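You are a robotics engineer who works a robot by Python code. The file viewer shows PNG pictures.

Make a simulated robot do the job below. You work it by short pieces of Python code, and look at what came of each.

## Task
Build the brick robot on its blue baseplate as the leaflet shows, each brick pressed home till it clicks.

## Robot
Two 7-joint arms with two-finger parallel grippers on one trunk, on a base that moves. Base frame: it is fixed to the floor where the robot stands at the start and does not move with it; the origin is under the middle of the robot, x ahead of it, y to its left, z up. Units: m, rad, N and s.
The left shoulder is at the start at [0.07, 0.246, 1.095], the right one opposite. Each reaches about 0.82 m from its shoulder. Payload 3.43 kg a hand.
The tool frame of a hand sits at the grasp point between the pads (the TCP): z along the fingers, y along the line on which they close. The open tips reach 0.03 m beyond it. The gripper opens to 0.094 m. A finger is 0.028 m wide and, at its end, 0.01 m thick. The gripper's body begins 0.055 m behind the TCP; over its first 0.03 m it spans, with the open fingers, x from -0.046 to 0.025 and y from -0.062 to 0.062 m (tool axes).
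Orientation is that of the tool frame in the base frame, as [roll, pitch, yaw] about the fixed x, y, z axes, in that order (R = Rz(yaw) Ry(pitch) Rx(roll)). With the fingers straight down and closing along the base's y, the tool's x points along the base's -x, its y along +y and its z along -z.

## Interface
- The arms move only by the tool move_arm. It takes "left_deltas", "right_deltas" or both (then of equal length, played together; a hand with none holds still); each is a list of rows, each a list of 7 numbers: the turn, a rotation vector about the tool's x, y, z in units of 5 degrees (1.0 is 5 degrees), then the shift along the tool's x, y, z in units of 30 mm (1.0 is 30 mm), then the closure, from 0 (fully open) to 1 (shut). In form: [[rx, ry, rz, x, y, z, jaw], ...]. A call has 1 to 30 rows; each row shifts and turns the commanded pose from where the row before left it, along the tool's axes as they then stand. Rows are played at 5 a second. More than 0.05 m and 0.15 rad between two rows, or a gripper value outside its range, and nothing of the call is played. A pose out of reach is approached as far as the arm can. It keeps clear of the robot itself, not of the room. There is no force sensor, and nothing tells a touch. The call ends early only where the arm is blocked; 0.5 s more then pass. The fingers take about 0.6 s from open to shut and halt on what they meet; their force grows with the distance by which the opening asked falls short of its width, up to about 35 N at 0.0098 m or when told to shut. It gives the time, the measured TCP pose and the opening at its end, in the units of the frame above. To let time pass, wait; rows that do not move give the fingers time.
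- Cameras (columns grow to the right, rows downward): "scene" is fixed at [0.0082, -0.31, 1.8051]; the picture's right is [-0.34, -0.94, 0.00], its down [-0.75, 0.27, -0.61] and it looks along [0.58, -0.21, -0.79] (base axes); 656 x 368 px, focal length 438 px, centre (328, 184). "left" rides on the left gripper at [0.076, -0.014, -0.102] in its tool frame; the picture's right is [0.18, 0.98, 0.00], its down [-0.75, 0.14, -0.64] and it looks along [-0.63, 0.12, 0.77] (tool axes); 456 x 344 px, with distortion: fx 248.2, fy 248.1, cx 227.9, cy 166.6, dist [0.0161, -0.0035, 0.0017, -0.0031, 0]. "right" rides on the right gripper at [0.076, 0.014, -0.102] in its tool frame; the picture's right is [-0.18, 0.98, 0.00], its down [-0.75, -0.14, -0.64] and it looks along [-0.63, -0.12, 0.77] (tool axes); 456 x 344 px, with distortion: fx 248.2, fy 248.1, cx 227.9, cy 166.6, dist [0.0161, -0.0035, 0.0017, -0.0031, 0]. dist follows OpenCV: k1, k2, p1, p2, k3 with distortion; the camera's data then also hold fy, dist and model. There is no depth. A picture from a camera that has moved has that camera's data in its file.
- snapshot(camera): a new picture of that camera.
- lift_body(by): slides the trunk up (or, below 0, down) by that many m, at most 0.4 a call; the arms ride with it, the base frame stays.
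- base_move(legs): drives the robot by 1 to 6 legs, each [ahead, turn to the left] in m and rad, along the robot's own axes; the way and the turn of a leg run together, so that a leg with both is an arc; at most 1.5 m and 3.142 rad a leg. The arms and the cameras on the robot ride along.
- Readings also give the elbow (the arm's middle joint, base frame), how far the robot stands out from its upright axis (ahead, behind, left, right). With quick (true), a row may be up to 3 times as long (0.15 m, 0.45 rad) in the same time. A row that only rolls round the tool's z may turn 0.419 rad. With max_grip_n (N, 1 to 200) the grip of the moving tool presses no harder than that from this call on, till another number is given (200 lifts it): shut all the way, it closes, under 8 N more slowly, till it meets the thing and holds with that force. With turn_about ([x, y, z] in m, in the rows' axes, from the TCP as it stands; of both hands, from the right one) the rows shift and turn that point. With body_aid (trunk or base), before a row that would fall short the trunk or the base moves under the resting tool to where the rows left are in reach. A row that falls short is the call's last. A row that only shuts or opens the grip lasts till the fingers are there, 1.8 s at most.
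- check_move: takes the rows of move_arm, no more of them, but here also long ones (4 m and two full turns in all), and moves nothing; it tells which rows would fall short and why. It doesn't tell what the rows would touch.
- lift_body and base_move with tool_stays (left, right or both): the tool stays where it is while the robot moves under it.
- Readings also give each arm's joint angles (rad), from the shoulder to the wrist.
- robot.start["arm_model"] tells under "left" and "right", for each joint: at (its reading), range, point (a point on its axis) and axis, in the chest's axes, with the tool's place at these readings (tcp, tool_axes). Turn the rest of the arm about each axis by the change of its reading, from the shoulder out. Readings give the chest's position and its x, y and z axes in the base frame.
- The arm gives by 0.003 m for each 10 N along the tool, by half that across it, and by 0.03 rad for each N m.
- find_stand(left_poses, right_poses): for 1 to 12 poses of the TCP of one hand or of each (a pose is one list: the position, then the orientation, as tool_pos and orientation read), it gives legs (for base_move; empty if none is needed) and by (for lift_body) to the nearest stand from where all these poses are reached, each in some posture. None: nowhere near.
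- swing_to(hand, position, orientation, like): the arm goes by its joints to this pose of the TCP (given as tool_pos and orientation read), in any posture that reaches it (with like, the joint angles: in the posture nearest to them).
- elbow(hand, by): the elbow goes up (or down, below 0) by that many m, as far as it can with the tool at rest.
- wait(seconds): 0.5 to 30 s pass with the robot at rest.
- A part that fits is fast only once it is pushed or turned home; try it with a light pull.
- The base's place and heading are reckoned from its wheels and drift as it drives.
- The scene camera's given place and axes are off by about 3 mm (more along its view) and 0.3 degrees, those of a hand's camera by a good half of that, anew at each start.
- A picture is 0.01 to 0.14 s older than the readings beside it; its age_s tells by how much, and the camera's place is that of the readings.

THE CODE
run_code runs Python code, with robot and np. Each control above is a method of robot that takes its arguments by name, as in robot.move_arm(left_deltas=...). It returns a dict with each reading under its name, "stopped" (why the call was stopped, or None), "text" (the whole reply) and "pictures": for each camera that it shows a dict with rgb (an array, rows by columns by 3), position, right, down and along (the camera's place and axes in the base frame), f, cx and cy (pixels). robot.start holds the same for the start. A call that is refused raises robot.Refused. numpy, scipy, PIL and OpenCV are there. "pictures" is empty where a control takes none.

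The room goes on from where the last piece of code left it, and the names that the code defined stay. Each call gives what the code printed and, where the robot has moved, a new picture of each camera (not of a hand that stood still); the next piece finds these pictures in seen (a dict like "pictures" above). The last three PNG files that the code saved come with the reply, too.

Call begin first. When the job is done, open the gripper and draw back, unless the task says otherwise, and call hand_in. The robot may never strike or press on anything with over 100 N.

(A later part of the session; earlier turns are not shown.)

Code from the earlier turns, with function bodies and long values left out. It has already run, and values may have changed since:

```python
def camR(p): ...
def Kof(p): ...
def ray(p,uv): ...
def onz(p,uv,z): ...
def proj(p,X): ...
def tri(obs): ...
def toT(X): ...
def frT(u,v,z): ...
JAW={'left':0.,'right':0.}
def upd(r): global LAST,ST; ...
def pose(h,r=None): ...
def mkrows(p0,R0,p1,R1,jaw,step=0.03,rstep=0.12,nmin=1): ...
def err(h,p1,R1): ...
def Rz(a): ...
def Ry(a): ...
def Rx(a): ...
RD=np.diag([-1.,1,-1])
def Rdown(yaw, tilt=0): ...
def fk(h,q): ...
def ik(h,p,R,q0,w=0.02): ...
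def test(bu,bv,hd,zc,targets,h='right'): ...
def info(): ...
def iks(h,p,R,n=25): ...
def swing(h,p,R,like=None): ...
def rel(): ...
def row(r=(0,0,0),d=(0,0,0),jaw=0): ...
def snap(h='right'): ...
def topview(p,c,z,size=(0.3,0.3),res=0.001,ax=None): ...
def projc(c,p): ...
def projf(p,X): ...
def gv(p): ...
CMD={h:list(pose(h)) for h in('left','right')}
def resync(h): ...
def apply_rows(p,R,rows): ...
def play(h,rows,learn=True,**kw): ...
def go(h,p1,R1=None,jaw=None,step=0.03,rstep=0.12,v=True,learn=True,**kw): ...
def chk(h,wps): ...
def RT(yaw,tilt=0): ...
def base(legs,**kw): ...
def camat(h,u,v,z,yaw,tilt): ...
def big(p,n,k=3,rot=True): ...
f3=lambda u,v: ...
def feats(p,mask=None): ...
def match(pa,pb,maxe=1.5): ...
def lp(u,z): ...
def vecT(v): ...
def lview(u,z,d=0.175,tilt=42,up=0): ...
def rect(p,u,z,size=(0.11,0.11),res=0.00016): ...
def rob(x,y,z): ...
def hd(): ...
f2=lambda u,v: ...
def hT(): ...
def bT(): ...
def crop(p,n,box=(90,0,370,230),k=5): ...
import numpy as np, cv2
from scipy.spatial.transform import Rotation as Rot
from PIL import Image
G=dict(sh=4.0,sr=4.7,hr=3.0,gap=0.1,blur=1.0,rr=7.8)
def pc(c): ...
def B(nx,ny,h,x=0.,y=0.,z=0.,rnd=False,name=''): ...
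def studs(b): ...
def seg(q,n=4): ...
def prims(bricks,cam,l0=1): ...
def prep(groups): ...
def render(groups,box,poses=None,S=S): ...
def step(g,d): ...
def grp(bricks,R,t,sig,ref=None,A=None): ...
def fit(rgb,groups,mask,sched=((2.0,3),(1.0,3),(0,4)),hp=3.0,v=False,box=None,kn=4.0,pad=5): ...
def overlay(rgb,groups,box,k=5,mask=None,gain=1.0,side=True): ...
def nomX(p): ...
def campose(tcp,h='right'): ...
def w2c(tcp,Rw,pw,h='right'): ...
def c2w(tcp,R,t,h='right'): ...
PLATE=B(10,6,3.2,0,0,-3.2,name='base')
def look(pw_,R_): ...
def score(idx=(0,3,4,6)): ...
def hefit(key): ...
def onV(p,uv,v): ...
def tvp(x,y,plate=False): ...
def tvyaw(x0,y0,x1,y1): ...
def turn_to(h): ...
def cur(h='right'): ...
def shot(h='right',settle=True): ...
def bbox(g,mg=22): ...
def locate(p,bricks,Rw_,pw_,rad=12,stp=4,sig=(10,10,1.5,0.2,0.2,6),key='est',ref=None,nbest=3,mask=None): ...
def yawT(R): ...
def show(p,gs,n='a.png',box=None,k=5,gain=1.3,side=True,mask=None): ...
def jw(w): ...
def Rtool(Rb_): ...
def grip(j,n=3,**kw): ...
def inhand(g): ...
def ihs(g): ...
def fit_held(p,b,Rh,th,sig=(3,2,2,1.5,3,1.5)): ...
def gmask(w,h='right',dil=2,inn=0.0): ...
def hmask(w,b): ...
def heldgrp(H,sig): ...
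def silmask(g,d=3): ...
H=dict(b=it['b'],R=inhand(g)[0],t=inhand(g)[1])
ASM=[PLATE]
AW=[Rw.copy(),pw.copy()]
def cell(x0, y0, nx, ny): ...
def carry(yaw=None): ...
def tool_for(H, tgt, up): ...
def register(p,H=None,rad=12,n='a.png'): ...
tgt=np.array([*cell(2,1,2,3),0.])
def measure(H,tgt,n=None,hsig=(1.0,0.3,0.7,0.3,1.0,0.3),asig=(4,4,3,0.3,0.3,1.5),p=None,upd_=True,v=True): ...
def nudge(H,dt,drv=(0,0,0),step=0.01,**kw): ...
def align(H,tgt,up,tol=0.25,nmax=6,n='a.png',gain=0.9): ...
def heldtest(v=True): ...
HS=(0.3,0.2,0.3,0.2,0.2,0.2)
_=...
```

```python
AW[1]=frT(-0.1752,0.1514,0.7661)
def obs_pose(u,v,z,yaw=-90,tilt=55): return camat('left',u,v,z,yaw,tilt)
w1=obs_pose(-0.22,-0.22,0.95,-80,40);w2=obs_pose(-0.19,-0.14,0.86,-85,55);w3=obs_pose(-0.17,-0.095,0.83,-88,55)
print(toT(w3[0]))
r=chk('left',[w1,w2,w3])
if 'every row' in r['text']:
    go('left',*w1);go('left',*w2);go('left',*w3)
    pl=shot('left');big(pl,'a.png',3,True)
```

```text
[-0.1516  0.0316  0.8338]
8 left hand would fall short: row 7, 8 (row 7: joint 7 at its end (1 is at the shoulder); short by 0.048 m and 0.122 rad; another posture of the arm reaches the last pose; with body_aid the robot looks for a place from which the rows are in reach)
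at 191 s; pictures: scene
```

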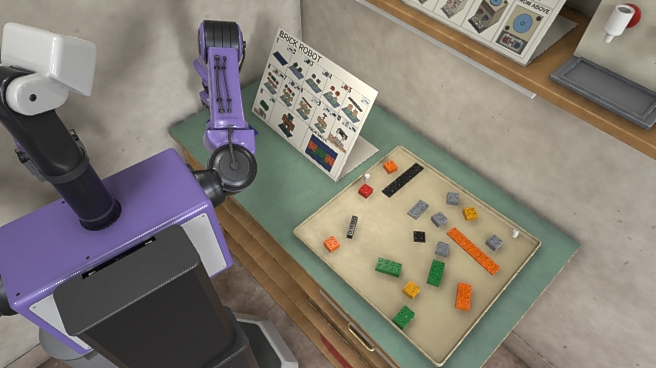

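```python
def chk(h,wps,v=True):
    p0,R0=CMD[h];rows=[]
    for p1,R1 in wps:
        rows+=mkrows(p0,R0,np.array(p1),R1,JAW[h],0.08,0.25);p0,R0=np.array(p1),R1
    r=robot.check_move(**{h+'_deltas':rows[:30]})
    if v: print(len(rows),r['text'][:170])
    return 'every row' in r['text']
for u,v,yaw,tilt in [(-0.17,-0.095,-88,65),(-0.17,-0.095,-100,55),(-0.22,-0.09,-75,60),(-0.22,-0.09,-90,60),(-0.22,-0.09,-90,45),(-0.17,-0.095,-100,45),(-0.26,-0.08,-70,55)]:
    w3=obs_pose(u,v,0.83,yaw,tilt);w1=obs_pose(u-0.03,-0.2,0.93,yaw,tilt);print((u,v,yaw,tilt),end=' ');chk('left',[w1,w3])
```

```text
(-0.17, -0.095, -88, 65) 9 every row is in reach
(-0.17, -0.095, -100, 55) 10 left hand would fall short: row 7, 8, 9, 10 (row 7: joint 7 at its end (1 is at the shoulder); short by 0.025 m and 0.157 rad; another posture of the arm reaches the last
(-0.22, -0.09, -75, 60) 9 every row is in reach
(-0.22, -0.09, -90, 60) 9 every row is in reach
(-0.22, -0.09, -90, 45) 9 left hand would fall short: row 8, 9 (row 8: joint 7 at its end (1 is at the shoulder); short by 0.064 m and 0.017 rad; another posture of the arm reaches the last pose; 
(-0.17, -0.095, -100, 45) 9 left hand would fall short: row 6, 7, 8, 9 (row 6: joint 7 at its end (1 is at the shoulder); short by 0.03 m and 0.192 rad; the last pose is in reach with the trunk move
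(-0.26, -0.08, -70, 55) 8 every row is in reach
at 191 s; pictures: scene
```

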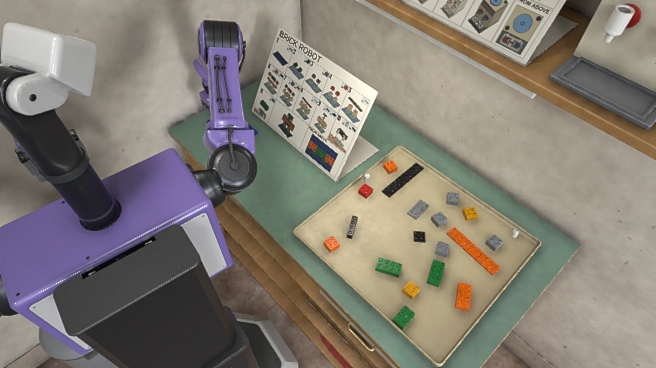

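```python
nudge(H,[0,0,8.0])
w3=obs_pose(-0.21,-0.09,0.83,-87,60);w1=obs_pose(-0.24,-0.2,0.93,-87,60)
if chk('left',[w1,w3]):
    go('left',*w1);go('left',*w3)
    _=measure(H,tgt,hsig=HS)
    pl=shot('left');big(pl,'a.png',3,True)
```

```text
9 every row is in reach
left T [-0.219 -0.075  0.945] err [ 0.6 -1.7 -0.5] [-0.11 -0.01 -0.  ] elbow [-0.23 -0.55  1.16] q [ 1.8   0.16  1.19  1.75  1.02  0.23 -2.46]
left T [-0.189  0.035  0.845] err [-0.3  1.5  1.2] [-0.08  0.04  0.  ] elbow [-0.26 -0.43  1.07] q [ 1.52 -0.28  1.11  1.06 -0.91 -0.14 -0.44]
rel [ 1.65 -0.55  7.5 ] rot [ 0.05  1.03 -0.09] | inhand [-1.09  0.08 37.21] [0.27 0.15 0.05] ev 0.78 | asm [-175.4  151.2  766.8] w 0.0462
at 200 s; pictures: scene, right, left, a.png
```

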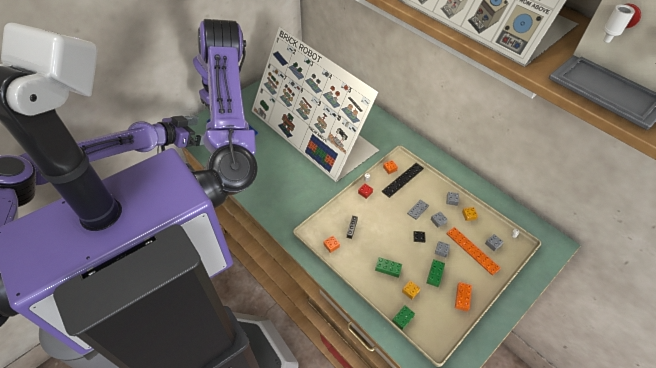

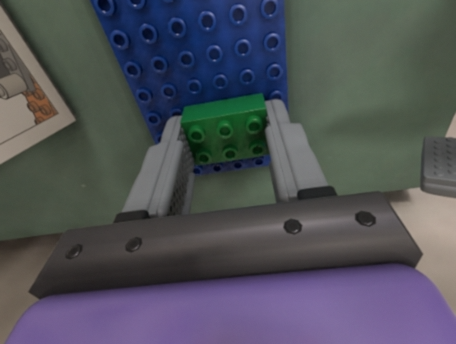

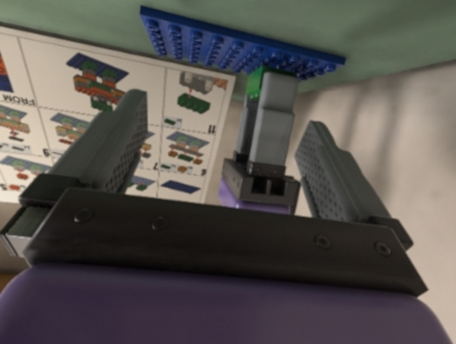

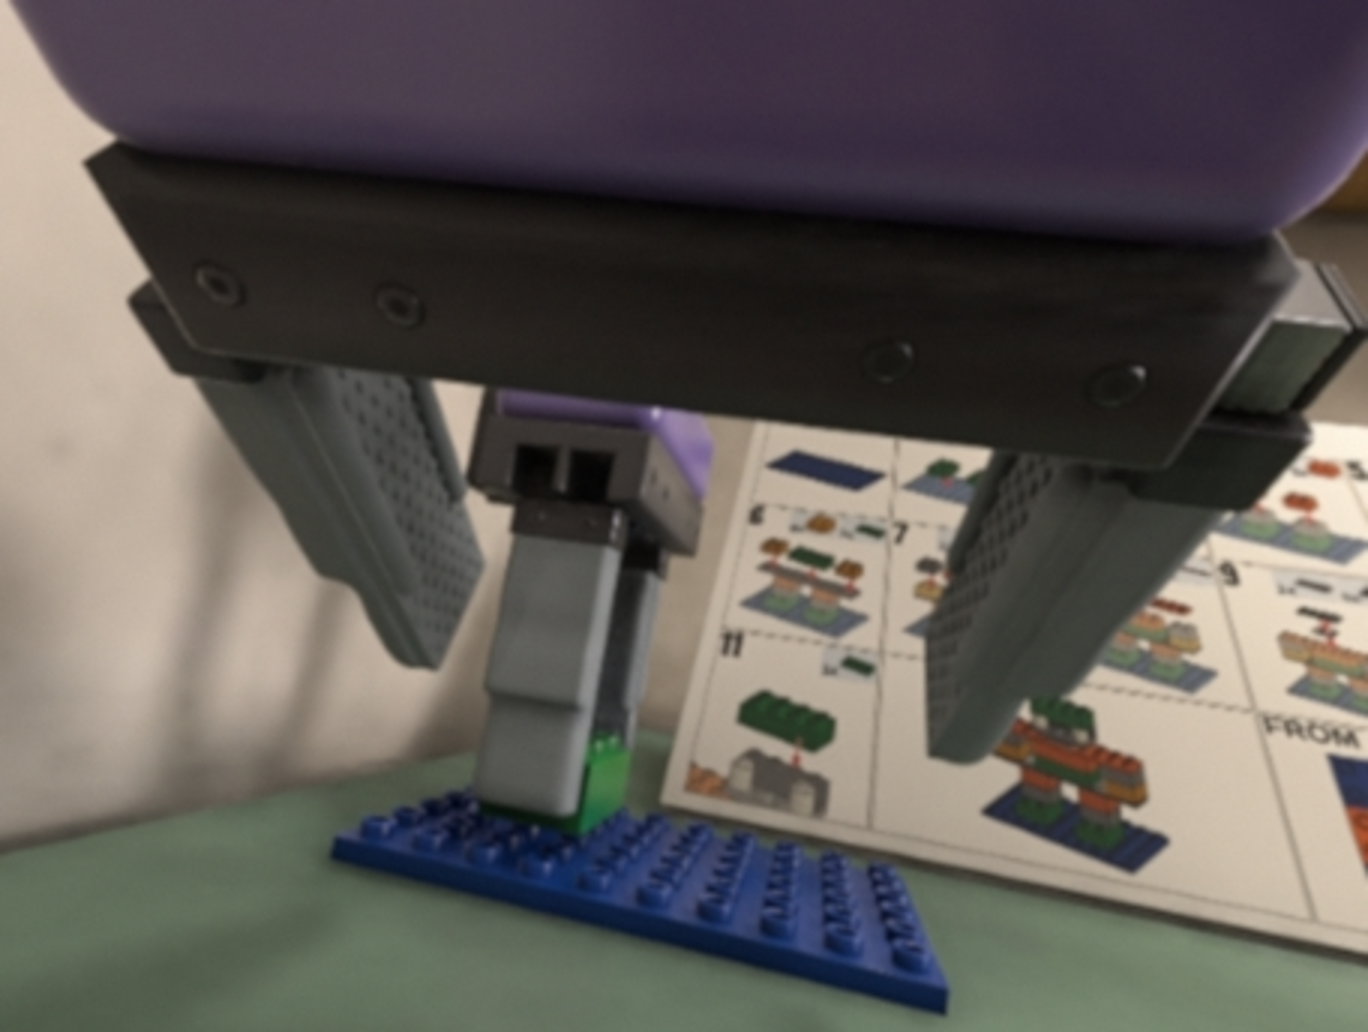

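```python
def rfinger_mask(gaL,Rr,tr_,H,w,dil=2):
    # mask out the right hand's fingers in the left picture; Rr,tr_: held brick in the assembly frame
    m=np.ones((344,456),np.uint8);Rt=Rr@H['R'].T;tt=tr_-Rt@H['t'];w=w*1000
    for sg in (1,-1):
        for (x,y0,y1,z0,z1) in [(14,0,9,10,30.0),(15,0,13,-20,19),(17,0,20,-58,6)]:
            P_=np.array([[a*x,sg*(w/2+b),c] for a in(1,-1) for b in(y0,y1) for c in(z0,z1)])@Rt.T+tt
            if sg<0: P_=P_[:]
            uv=pc(P_@gaL['R'].T+gaL['t']);mm=np.ones((344,456),np.uint8);cv2.fillConvexPoly(mm,cv2.convexHull(np.round(uv).astype(np.int32)),0)
            if sg<0: mm|=(~silmask(grp([H['b']],gaL['R']@Rr,gaL['R']@tr_+gaL['t'],[0]*6),0)).astype(np.uint8)*0
            if sg>0: m&=mm
    return cv2.erode(m,np.ones((2*dil+1,)*2,np.uint8))>0
LREG={}
def side(H,tgt,tr,rv,n='b.png',new=False,p=None):
    p=p or shot('left',settle=False);Rr=Rot.from_rotvec(np.radians(rv)).as_matrix()@Rz(H.get('rot',0));t_=tgt+tr
    mk0=gmask(0.094,'left',4)
    if new or 'R' not in LREG:
        R0,t0=w2c(p['est'],*AW,h='left');best=[]
        g0=grp(ASM,R0,t0,[0]*6);mk=mk0&rfinger_mask(g0,Rr,t_,H,H['b']['ny']*0.016,8)&silmask(grp([H['b']],R0@Rr,R0@t_+t0,[0]*6),8);box=bbox(g0,22)
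        for dx in(-4,0,4):
            for dz in(-3,0,3):
                g=grp(ASM,R0,t0+R0@[dx,0,dz],(5,5,5,0.5,0.5,0.5),ref=tgt);o=fit(p['rgb'],[g],mk,sched=((2.5,4),(1.0,3)),box=box);best.append((o['cost'],len(best),g))
        g=min(best)[2];LREG.update(R=g['R'],t=g['t'])
    ga=grp(ASM,LREG['R'],LREG['t'],(2,2,2,0.3,0.3,0.3),ref=tgt)
    mk=mk0&rfinger_mask(ga,Rr,t_,H,H['b']['ny']*0.016,3);fit(p['rgb'],[ga],mk&silmask(grp([H['b']],ga['R']@Rr,ga['R']@t_+ga['t'],[0]*6),4),sched=((1.5,3),(0,3)))
    mk=mk0&rfinger_mask(ga,Rr,t_,H,H['b']['ny']*0.016,1)
    gh=grp([H['b']],ga['R']@Rr,ga['R']@t_+ga['t'],(2,0.1,2,0.1,0.5,0.1),A=ga['R'],ref=[0,0,H['b']['h']/2])
    o=fit(p['rgb'],[ga,gh],mk,sched=((1.0,3),(0,6)));LREG.update(R=ga['R'],t=ga['t'])
    t2=ga['R'].T@(gh['t']-ga['t'])-tgt;r2=Rot.from_matrix(ga['R'].T@gh['R']@Rz(-H.get('rot',0))).as_rotvec(degrees=True)
    print('   side',t2.round(2),r2.round(2),'ev',round(o['ev'],2),'sd',gh['sd'][[0,2]].round(2))
    if n:
        c=pc(ga['R']@(tgt+[0,0,8])+ga['t']).astype(int);box=np.array([c[0]-48,max(c[1]-40,0),c[0]+48,max(c[1]-40,0)+80])
        im=overlay(p['rgb'],[ga,gh],box,8,mk,1.5);Image.fromarray(im[::-1,::-1].copy()).save(n)
    return t2,r2,p
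PLATE['h']=6.4;PLATE['z']=-6.4
sd=side(H,tgt,_[0],_[1],'a.png',new=True)
```

```text
side [ 0.63 -0.74  9.81] [-0.11  1.11 -0.18] ev 0.56 sd [0.16 0.15]
at 200 s; pictures: a.png
```

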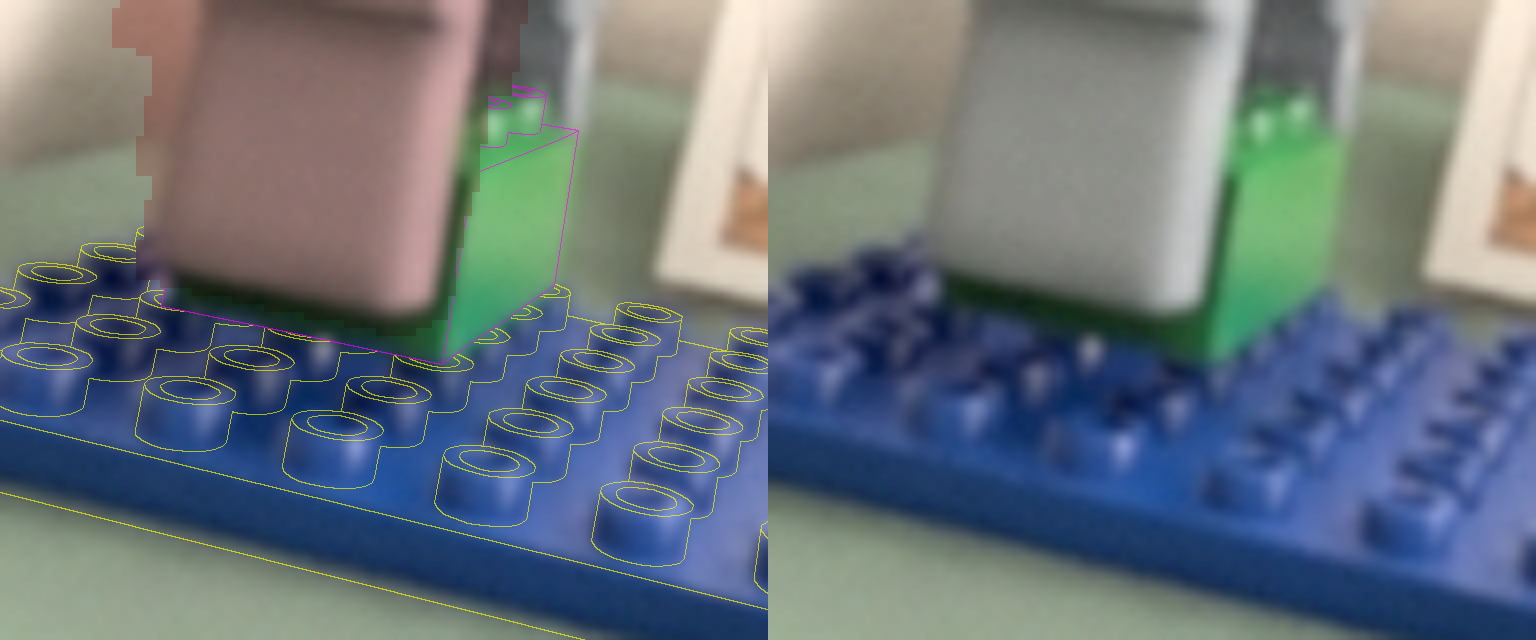

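```python
pl=sd[2];Rr=Rot.from_rotvec(np.radians(_[1])).as_matrix();t_=tgt+sd[0]
ga=grp(ASM,LREG['R'],LREG['t'],(4,4,4,1,1,1))
mk=gmask(0.094,'left',4)&rfinger_mask(ga,Rr,t_,H,0.048,3)&silmask(grp([H['b']],ga['R']@Rr,ga['R']@t_+ga['t'],[0]*6),4)
Gs=dict(G);G['blur']=0.95
for ph in (4.0,4.8,5.6,6.4):
    out=[]
    for sh in (3.4,4.0,4.6,5.2):
        PLATE['h']=ph;PLATE['z']=-ph;G['sh']=sh
        ga=grp(ASM,LREG['R'],LREG['t'],(4,4,4,1,1,1));o=fit(pl['rgb'],[ga],mk,sched=((1,2),(0,5)),box=(125,0,360,100));out.append((round(o['cost']),ga['d'][:3].round(1).tolist()))
    print(ph,out)
G.update(Gs)
```

```text
4.0 [(-2832, [0.1, 0.8, 0.8]), (-3132, [-0.1, 1.0, 0.4]), (-3158, [-0.2, 0.7, -0.1]), (-2819, [-0.2, 0.5, -0.7])]
4.8 [(-3108, [0.1, 1.8, 0.6]), (-3569, [-0.1, 1.2, 0.4]), (-3595, [-0.2, 1.2, 0.1]), (-3303, [-0.3, 1.3, -0.3])]
5.6 [(-4050, [0.2, 1.0, 0.7]), (-4421, [-0.1, 1.1, 0.4]), (-4633, [-0.0, 0.9, -0.1]), (-4390, [-0.1, 0.4, -0.5])]
6.4 [(-5202, [0.2, 0.3, 0.6]), (-5476, [-0.1, 0.4, 0.4]), (-5500, [-0.1, 0.1, -0.1]), (-5113, [0.1, -0.2, -0.6])]
at 200 s; pictures: none, as the robot has not moved
```

```python
PLATE['h']=6.4;PLATE['z']=-6.4;G['sh']=4.4
REC=[]
for dz in (12,12,-12):
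    nudge(H,[0,0,dz]);_=measure(H,tgt,hsig=HS);sd=side(H,tgt,_[0],_[1],'a.png' if dz<0 else 'b.png');REC.append((_,sd))
ga=grp(ASM,LREG['R'],LREG['t'],[0]*6)
Image.fromarray(overlay(sd[2]['rgb'],[ga],(130,0,355,110),6,None,1.5,False)[::-1,::-1].copy()).save('c.png')
```

```text
rel [ 0.65 -1.13 19.88] rot [ 0.08  1.07 -0.04] | inhand [-0.86  0.08 36.79] [0.33 0.64 0.02] ev 0.8 | asm [-174.7  150.6  767.2] w 0.0462
   side [-0.34 -0.73 21.68] [ 0.17  0.91 -0.  ] ev 0.64 sd [0.1  0.08]
rel [ 1.59 -1.04 30.94] rot [ 0.09  1.1  -0.17] | inhand [-1.17  0.04 37.38] [0.28 0.71 0.16] ev 0.79 | asm [-175.4  150.7  767.5] w 0.0462
   side [ 0.46 -0.99 33.12] [ 0.08  1.31 -0.13] ev 0.66 sd [0.12 0.09]
rel [ 1.65 -1.33 20.34] rot [ 0.07  1.32 -0.06] | inhand [-1.06  0.11 37.29] [0.21 0.8  0.03] ev 0.81 | asm [-175.5  150.4  766.1] w 0.0462
   side [ 0.62 -1.16 22.63] [0.03 1.24 0.04] ev 0.65 sd [0.11 0.08]
at 204 s; pictures: scene, right, b.png, a.png, c.png
```

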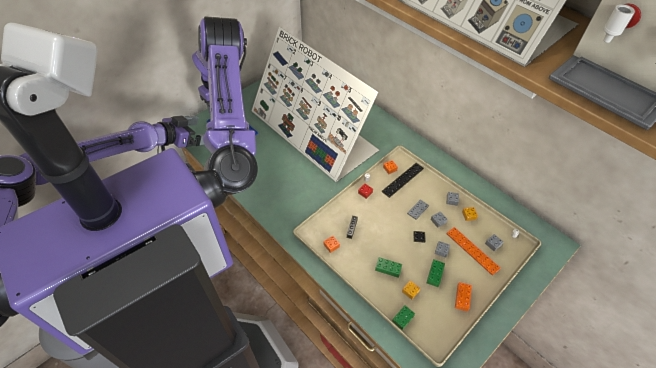

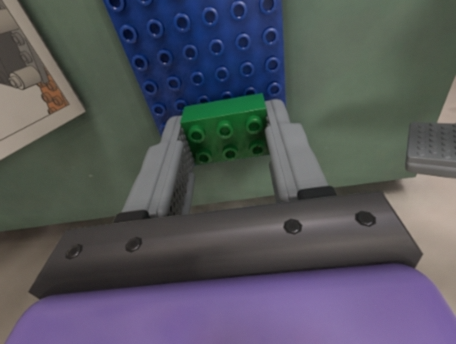

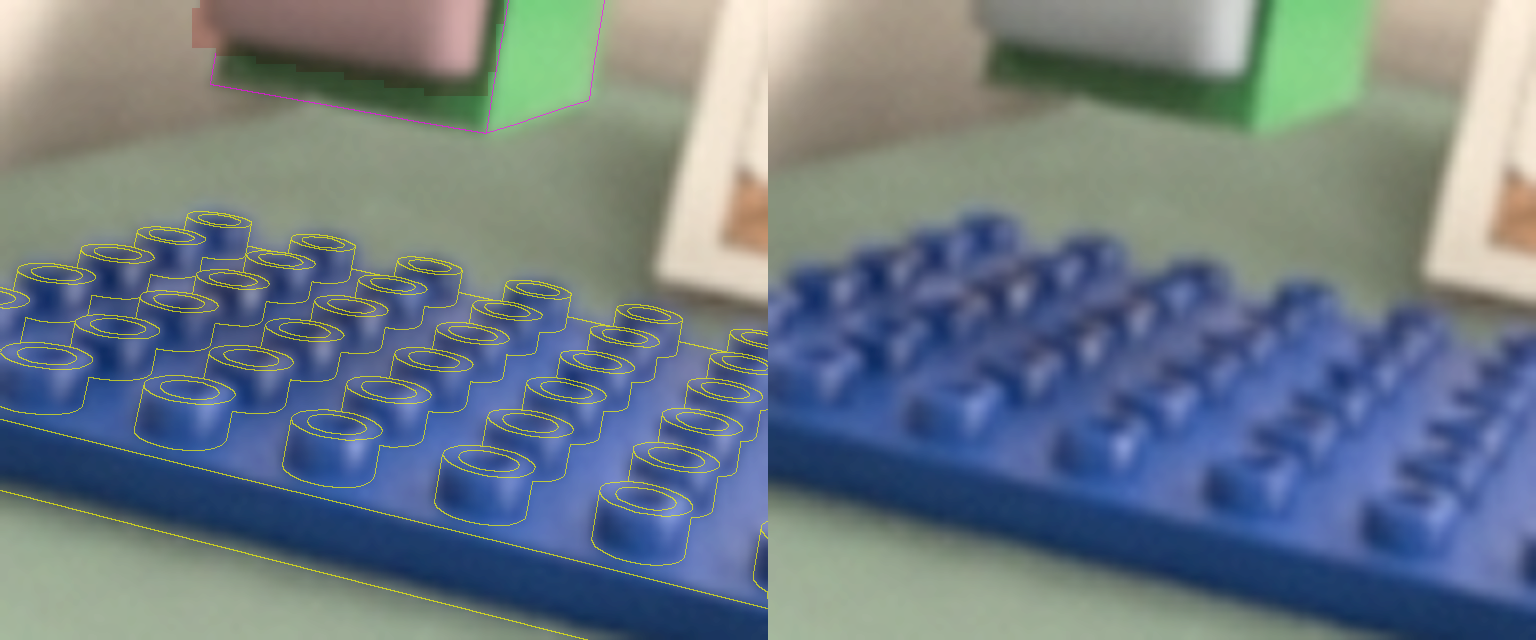

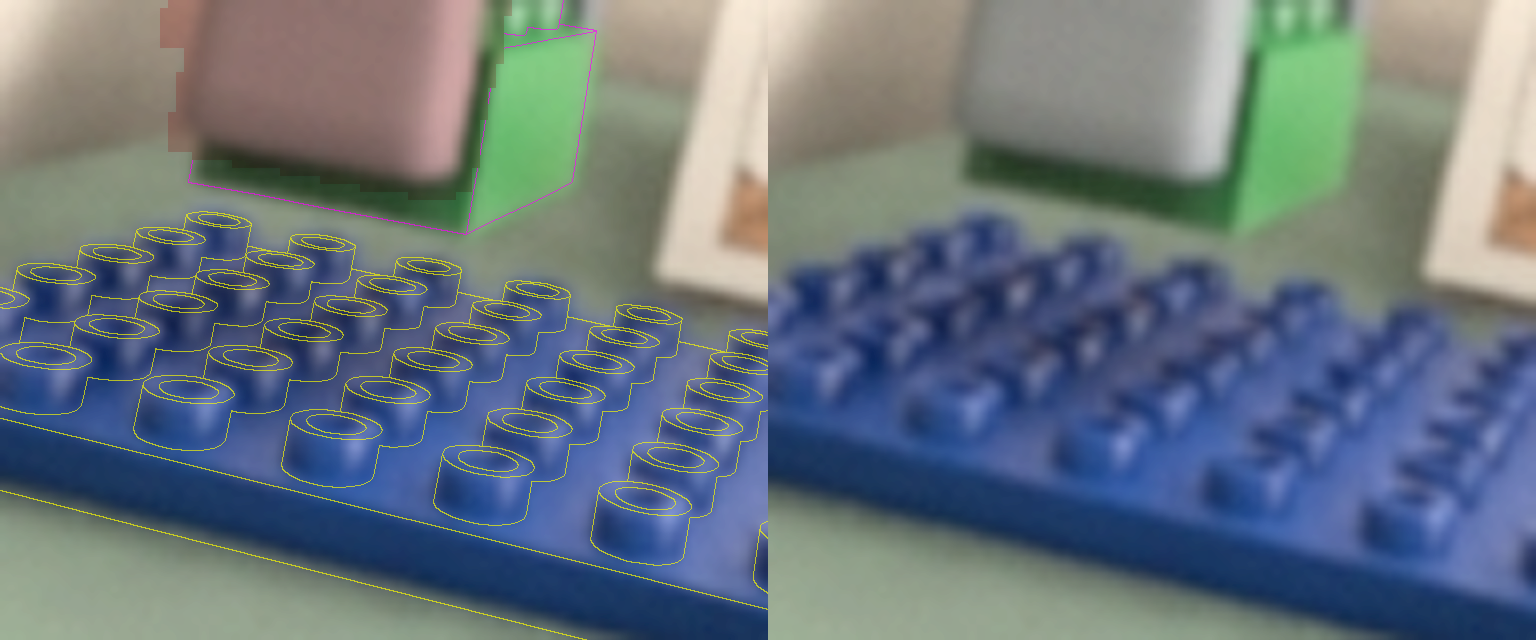

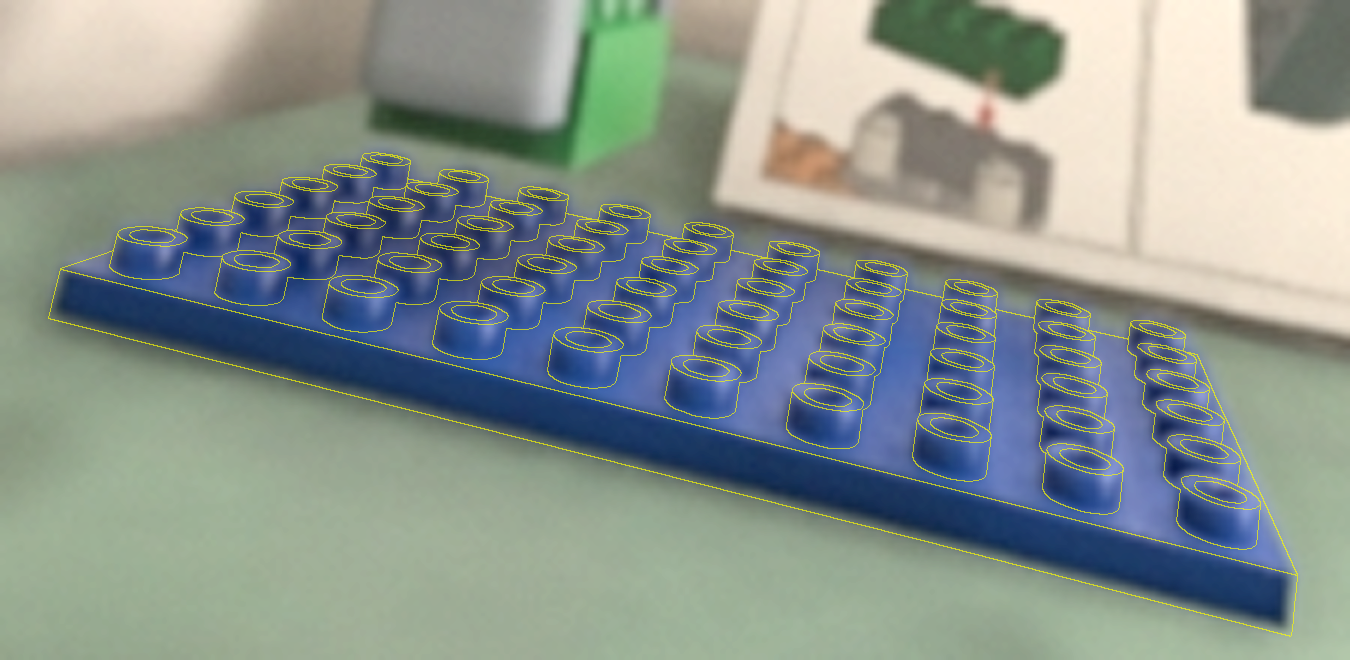

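```python
def both(H,tgt,n='b.png',nt=None,upd_=True,dz=0.0,v=True):
    # dz: by how much the arm is expected to be held above its command (mm)
    p=shot();mk=hmask(0,H['b']);best=None
    pose_=(p['cmd'][0]+[0,0,dz/1000],p['cmd'][1])
    gh=heldgrp(H,H.get('sig',HS))
    for z in ((0,) if upd_ else (0,-2.5,2.5)):
        ga=grp(ASM,*w2c((pose_[0]+[0,0,z/1000],pose_[1]),*AW),(4,4,3,0.3,0.3,1.5),ref=tgt)
        if best is None: box=bbox(ga,16)
        o=fit(p['rgb'],[ga],mk&silmask(gh,4),sched=((2.5,4),(1.0,3)),box=box)
        if best is None or o['cost']<best[0]: best=(o['cost'],ga)
        if o['ev']>0.68: best=(o['cost'],ga);break
    ga=best[1];o=fit(p['rgb'],[ga,gh],mk,sched=((1.0,2),(0,4)))
    rv=Rot.from_matrix(ga['R'].T@gh['R']@Rz(-H.get('rot',0))).as_rotvec(degrees=True);tr=ga['R'].T@(gh['t']-ga['t'])-tgt
    aw=c2w(p['cmd'],ga['R'],ga['t']);sq=(AW[1][2]-aw[1][2])*1000
    if upd_ and o['ev']>0.5: AW[0],AW[1]=aw
    if nt: show(p,[ga,gh],nt,box=(140,30,320,210),mask=mk)
    rayd=ga['R'].T@(gh['t']+gh['R']@[0,0,H['b']['h']*.7]);rayd/=-rayd[2]
    t0=tr+H.get('lam',0)*rayd
    t2,r2,pl=side(H,tgt,t0,rv,n,v=False)
    lam=((t2-tr)[[0,2]]@rayd[[0,2]])/(rayd[[0,2]]@rayd[[0,2]]);f=tr+lam*rayd;res=(t2-f)[[0,2]];f[[0,2]]+=0.25*res;H['lam']=lam
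    if v: print('FUSED',f.round(2),'rot',rv.round(2),'| lam',round(lam,2),'res',res.round(2),'sidepitch',round(r2[1],2),'| ev',round(o['ev'],2),LREG['ev'],'squash',round(sq,1),'inhand',ihs(gh)[0])
    return f,rv,dict(ga=ga,gh=gh,p=p,pl=pl,sq=sq,ev=o['ev'],tr=tr,t2=t2,r2=r2)
import inspect
def side(H,tgt,tr,rv,n='b.png',new=False,p=None,v=True):
    p=p or shot('left',settle=False);Rr=Rot.from_rotvec(np.radians(rv)).as_matrix()@Rz(H.get('rot',0));t_=tgt+tr
    mk0=gmask(0.094,'left',4);gw=H['b'].get('gw',H['b']['ny']*0.016);bl=G['blur'];G['blur']=0.95
    try:
        if new or 'R' not in LREG:
            R0,t0=w2c(p['est'],*AW,h='left');best=[]
            g0=grp(ASM,R0,t0,[0]*6);mk=mk0&rfinger_mask(g0,Rr,t_,H,gw,8)&silmask(grp([H['b']],R0@Rr,R0@t_+t0,[0]*6),8);box=bbox(g0,22)
            for dx in(-4,0,4):
                for dz in(-3,0,3):
                    g=grp(ASM,R0,t0+R0@[dx,0,dz],(5,5,5,0.5,0.5,0.5),ref=tgt);o=fit(p['rgb'],[g],mk,sched=((2.5,4),(1.0,3)),box=box);best.append((o['cost'],len(best),g))
            g=min(best)[2];LREG.update(R=g['R'],t=g['t'])
        ga=grp(ASM,LREG['R'],LREG['t'],(2,2,2,0.3,0.3,0.3),ref=tgt)
        mk=mk0&rfinger_mask(ga,Rr,t_,H,gw,3);fit(p['rgb'],[ga],mk&silmask(grp([H['b']],ga['R']@Rr,ga['R']@t_+ga['t'],[0]*6),4),sched=((1.5,3),(0,3)))
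        mk=mk0&rfinger_mask(ga,Rr,t_,H,gw,1)
        gh=grp([H['b']],ga['R']@Rr,ga['R']@t_+ga['t'],(2,0.02,2,0.05,0.5,0.05),A=ga['R'],ref=[0,0,H['b']['h']/2])
        o=fit(p['rgb'],[ga,gh],mk,sched=((1.0,3),(0,5)));LREG.update(R=ga['R'],t=ga['t'],ev=round(o['ev'],2))
    finally: G['blur']=bl
    t2=ga['R'].T@(gh['t']-ga['t'])-tgt;r2=Rot.from_matrix(ga['R'].T@gh['R']@Rz(-H.get('rot',0))).as_rotvec(degrees=True)
    if v: print('   side',t2.round(2),r2.round(2),'ev',round(o['ev'],2),'sd',gh['sd'][[0,2]].round(2))
    if n:
        c=pc(ga['R']@(t_*[0,0,1]+tgt*[1,1,0]+[0,0,2])+ga['t']).astype(int);hw=max(48,int(H['b']['nx']*11+12));k=min(8,760//(2*hw));y0=max(c[1]-40,0);box=np.array([max(c[0]-hw,0),y0,min(c[0]+hw,456),y0+80])
        im=overlay(p['rgb'],[ga,gh],box,k,mk,1.5);Image.fromarray(im[::-1,::-1].copy()).save(n)
    return t2,r2,p
H['lam']=-2.2
nudge(H,[-0.6,1.2,-12],[0,-1.1,0]);_=both(H,tgt)
for up in (7,6,6,6):
    e=_[0]-[0,0,up]
    if up==6 and max(abs(e[:2]))<0.25 and abs(e[2])<0.6: break
    nudge(H,-0.8*e);_=both(H,tgt)
for i in range(3):
    e=_[0];nudge(H,[-0.6*e[0],-0.6*e[1],-1.2]);_=both(H,tgt,upd_=False)
```

```text
FUSED [0.58 1.07 9.44] rot [ 0.12 -0.32 -0.02] | lam -2.02 res [0.13 0.08] sidepitch -0.15 | ev 0.79 0.56 squash -1.1 inhand [-1.02  0.09 37.06]
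FUSED [0.02 0.07 8.05] rot [ 0.06 -0.33 -0.12] | lam -2.06 res [0.08 0.05] sidepitch -0.08 | ev 0.79 0.57 squash 0.6 inhand [-1.11  0.08 37.06]
FUSED [ 0.35 -0.15  6.38] rot [-0.02 -0.28 -0.13] | lam -1.85 res [0.15 0.09] sidepitch 0.06 | ev 0.79 0.58 squash 0.3 inhand [-1.17  0.07 37.16]
FUSED [-1.16 -0.38  6.29] rot [ 0.02 -0.19 -0.07] | lam -2.0 res [0.17 0.11] sidepitch 0.24 | ev 0.79 0.58 squash 0.0 inhand [-1.09  0.06 37.18]
FUSED [-0.13  0.16  4.74] rot [ 0.04 -0.25 -0.06] | lam -1.86 res [0.12 0.07] sidepitch -0.01 | ev 0.8 0.58 squash -1.1 inhand [-1.13  0.06 37.21]
FUSED [-0.19  0.15  4.83] rot [ 0.09 -0.28 -0.05] | lam -1.92 res [0.11 0.07] sidepitch 0.05 | ev 0.8 0.58 squash 1.2 inhand [-1.12  0.05 37.19]
FUSED [1.14 0.32 3.42] rot [ 0.11 -0.68 -0.09] | lam -0.88 res [-0.03 -0.02] sidepitch -0.22 | ev 0.8 0.66 squash 1.8 inhand [-1.11  0.05 37.14]
FUSED [ 0.92 -0.28  2.74] rot [ 0.1  -0.72 -0.1 ] | lam -0.86 res [0.06 0.04] sidepitch -0.48 | ev 0.8 0.67 squash 2.3 inhand [-1.1   0.05 37.13]
at 213 s; pictures: scene, right, b.png
```

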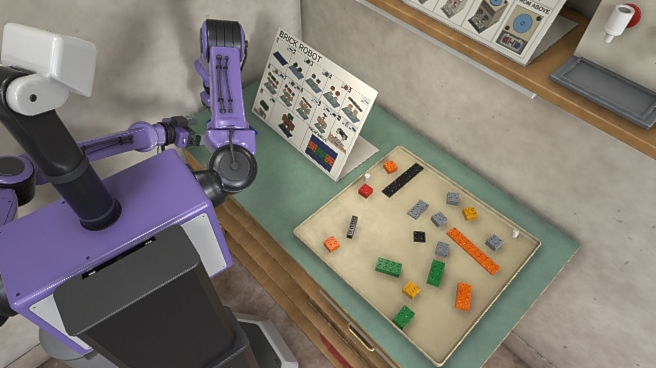

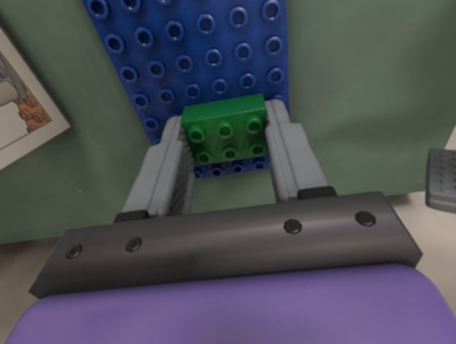

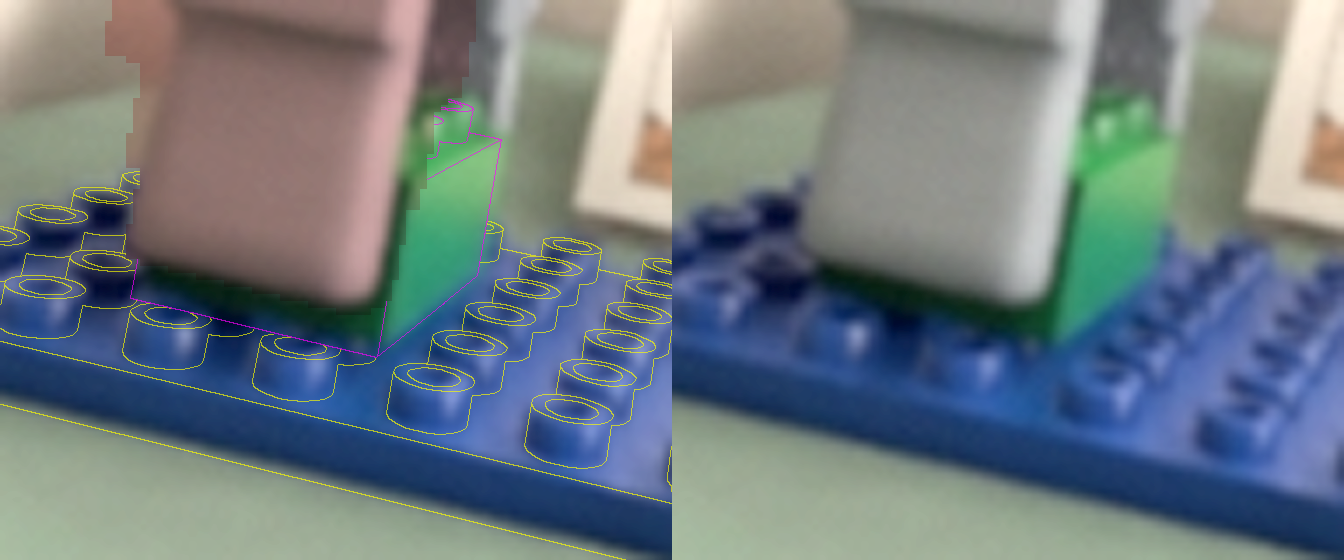

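```python
H['lam']=-2.0
def top(H,tgt,n=None,upd_=True,dz=0.0,v=True):
    p=shot();mk=hmask(0,H['b']);best=None
    gh=heldgrp(H,H.get('sig',HS))
    for z in (0,-2.5,2.5,-5,5):
        ga=grp(ASM,*w2c((p['cmd'][0]+[0,0,(dz+z)/1000],p['cmd'][1]),*AW),(4,4,3,0.3,0.3,1.5),ref=tgt)
        if best is None: box=bbox(ga,16)
        o=fit(p['rgb'],[ga],mk&silmask(gh,4),sched=((2.5,4),(1.0,3)),box=box)
        if best is None or o['cost']<best[0]: best=(o['cost'],ga)
        if o['ev']>0.66: best=(o['cost'],ga);break
    ga=best[1];o=fit(p['rgb'],[ga,gh],mk,sched=((1.0,2),(0,4)))
    rv=Rot.from_matrix(ga['R'].T@gh['R']@Rz(-H.get('rot',0))).as_rotvec(degrees=True);tr=ga['R'].T@(gh['t']-ga['t'])-tgt
    aw=c2w(p['cmd'],ga['R'],ga['t']);dev=AW[0].T@((AW[1]+AW[0]@tgt/1000)-(aw[1]+aw[0]@tgt/1000))*1000
    if upd_ and o['ev']>0.5: AW[0],AW[1]=aw
    if n: show(p,[ga,gh],n,box=(140,30,320,210),mask=mk)
    rayd=ga['R'].T@(gh['t']+gh['R']@[0,0,H['b']['h']*.7]);rayd/=-rayd[2];f=tr+H.get('lam',0)*rayd
    if v: print('TOP',f.round(2),'rot',rv.round(2),'| ev',round(o['ev'],2),'held-back',dev.round(1),'inhand',*ihs(gh),'w',p['w'])
    return f,rv,dict(ga=ga,gh=gh,p=p,dev=dev,ev=o['ev'],tr=tr,rayd=rayd)
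sq=2.3
for i in range(5):
    nudge(H,[0,0,-2.5]);_=top(H,tgt,upd_=False,dz=sq+2);sq=_[2]['dev'][2]
    if _[0][2]<1: break
side(H,tgt,_[0],_[1],'b.png');
```

```text
TOP [ 0.24 -0.17  3.63] rot [-0.03 -0.91 -0.19] | ev 0.8 held-back [1.  0.  4.8] inhand [-1.13  0.05 37.11] [ 0.32 -0.2   0.06] w 0.0462
TOP [ 0.17 -0.12  3.46] rot [-0.07 -0.86 -0.16] | ev 0.8 held-back [1. 0. 7.] inhand [-1.04  0.09 37.02] [ 0.29 -0.17  0.03] w 0.0462
TOP [ 0.16 -0.11  3.12] rot [-0.19 -1.01 -0.17] | ev 0.8 held-back [1.  0.  9.1] inhand [-1.03  0.09 36.99] [ 0.29 -0.22  0.04] w 0.0462
TOP [ 0.1  -0.07  0.76] rot [-0.14 -1.26 -0.09] | ev 0.8 held-back [1.  0.1 9.1] inhand [-1.01  0.11 36.86] [ 0.28 -0.54 -0.  ] w 0.0462
   side [ 0.26 -0.11  0.91] [-0.16 -0.92 -0.18] ev 0.67 sd [0.17 0.11]
at 217 s; pictures: scene, right, b.png
```

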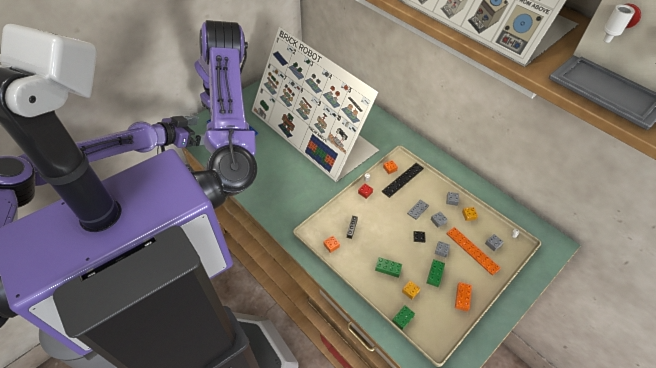

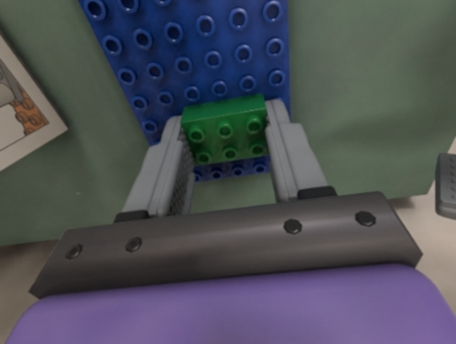

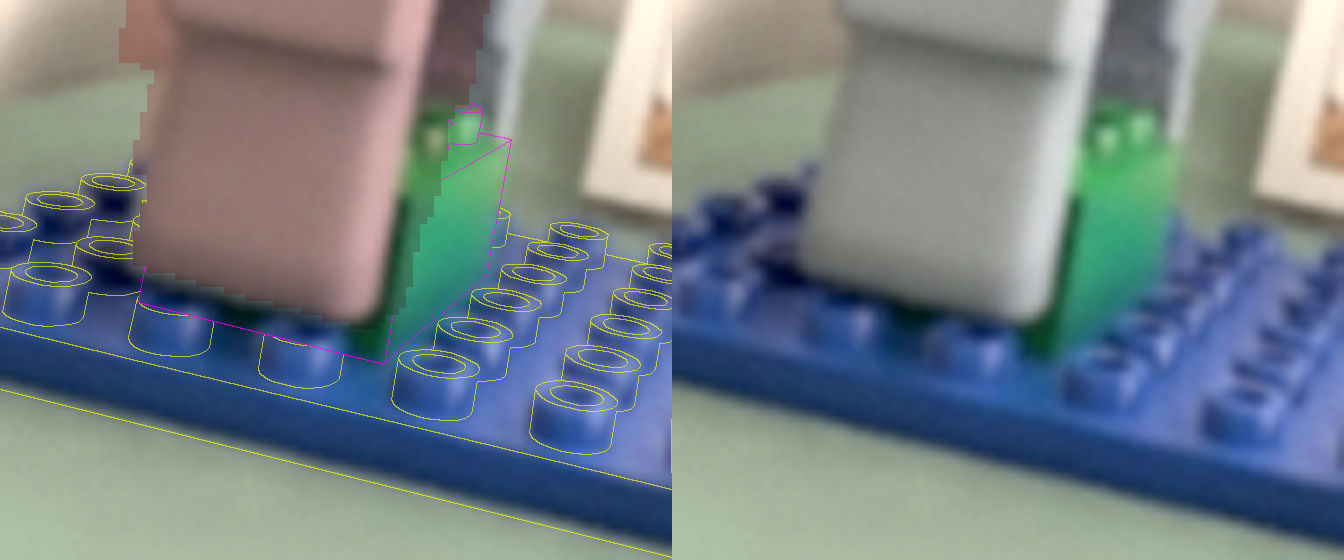

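```python
for i in range(2):
    nudge(H,[0,0,-1.5]);_=top(H,tgt,upd_=False,dz=sq+1);sq=_[2]['dev'][2]
side(H,tgt,_[0],_[1],'b.png');
```

```text
TOP [ 0.12 -0.08  0.73] rot [-0.12 -1.24 -0.09] | ev 0.79 held-back [ 1.   0.1 10.6] inhand [-1.03  0.1  36.88] [ 0.28 -0.54  0.01] w 0.0462
TOP [ 0.1  -0.07  0.77] rot [-0.14 -1.26 -0.09] | ev 0.8 held-back [ 1.   0.1 12.1] inhand [-1.01  0.11 36.83] [ 0.28 -0.57  0.  ] w 0.0462
   side [0.16 0.05 0.7 ] [-0.08 -0.97 -0.1 ] ev 0.68 sd [0.17 0.11]
at 219 s; pictures: scene, b.png
```

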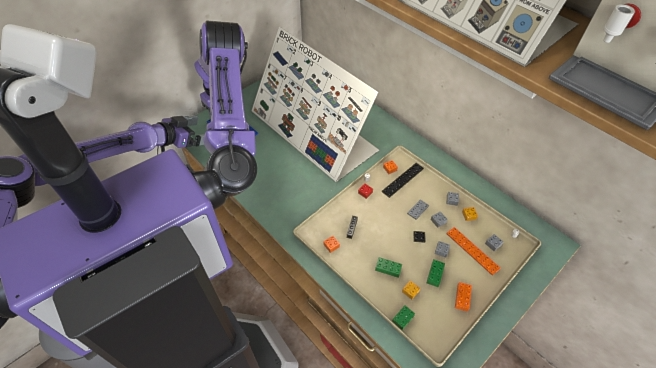

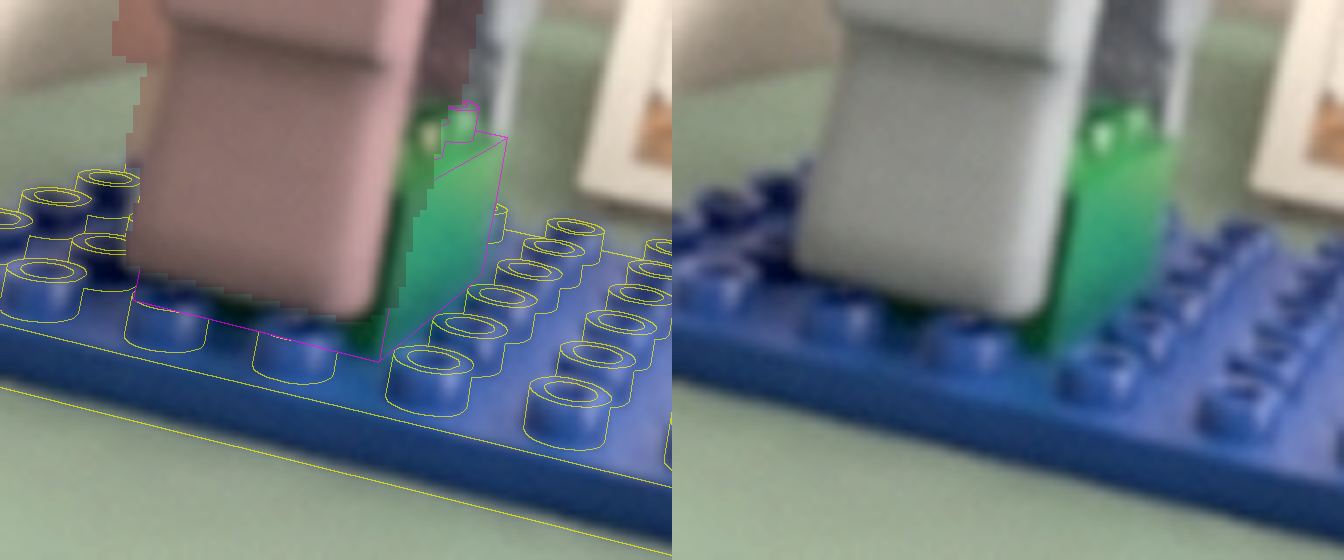

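```python
nudge(H,[0.6,0,11.0]);_=top(H,tgt,upd_=False,dz=1)
grip(jw(0.062),3);nudge(H,[0,0,45],step=0.015)
def check_seat(b,tgt,nt='a.png',ns='b.png',sidev=True,lam_free=True):
    p=shot();mk=gmask(p['w']);bb=dict(b,x=0,y=0,z=0)
    R_,t_=w2c(p['cmd'],*AW);sil=silmask(grp([bb],R_,R_@tgt+t_,[0]*6),6)
    R2,p2,ga,o=locate(p,ASM,AW[0],AW[1],rad=3,stp=3,sig=(5,5,3,0.3,0.3,1.5),key='cmd',mask=mk&sil,ref=tgt,nbest=1)
    gb_=grp([bb],ga['R'],ga['R']@tgt+ga['t'],(0.02,0.02,3,2,2,0.05),ref=[0,0,b['h']])
    o=fit(p['rgb'],[ga,gb_],mk,sched=((1.0,2),(0,5)));print('top : z',gb_['d'][2].round(2),'tilt',gb_['d'][3:5].round(2),'ev',round(o['ev'],2))
    AW[0],AW[1]=c2w(p['cmd'],ga['R'],ga['t'])
    if nt: show(p,[ga,gb_],nt,box=bbox(gb_,30),mask=mk)
    if sidev:
        p=shot('left',settle=False);mk=gmask(0.094,'left',4);bl=G['blur'];G['blur']=0.95
        ga=grp(ASM,LREG['R'],LREG['t'],(2,2,2,0.3,0.3,0.3),ref=tgt);fit(p['rgb'],[ga],mk&silmask(grp([bb],ga['R'],ga['R']@tgt+ga['t'],[0]*6),4),sched=((1.5,3),(0,3)))
        gb_=grp([bb],ga['R'],ga['R']@tgt+ga['t'],(0.02,0.02,3,0.5,2,0.05),ref=[0,0,b['h']/2])
        o=fit(p['rgb'],[ga,gb_],mk,sched=((1.0,2),(0,5)));G['blur']=bl;print('side: z',gb_['d'][2].round(2),'tilt',gb_['d'][3:5].round(2),'ev',round(o['ev'],2))
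        box=bbox(gb_,18);k=min(9,760//(box[2]-box[0]))
        if ns: Image.fromarray(overlay(p['rgb'],[ga,gb_],box,k,mk,1.5)[::-1,::-1].copy()).save(ns)
check_seat(H['b'],tgt)
```

```text
TOP [ 0.14 -0.09  0.7 ] rot [-0.1  -1.12 -0.1 ] | ev 0.79 held-back [0.4 0.1 1.1] inhand [-1.05  0.11 36.9 ] [ 0.27 -0.54  0.01] w 0.0462
top : z 1.01 tilt [0.37 4.05] ev 0.15
side: z -0.19 tilt [-0.37  1.21] ev 0.72
at 223 s; pictures: scene, right, a.png, b.png
```

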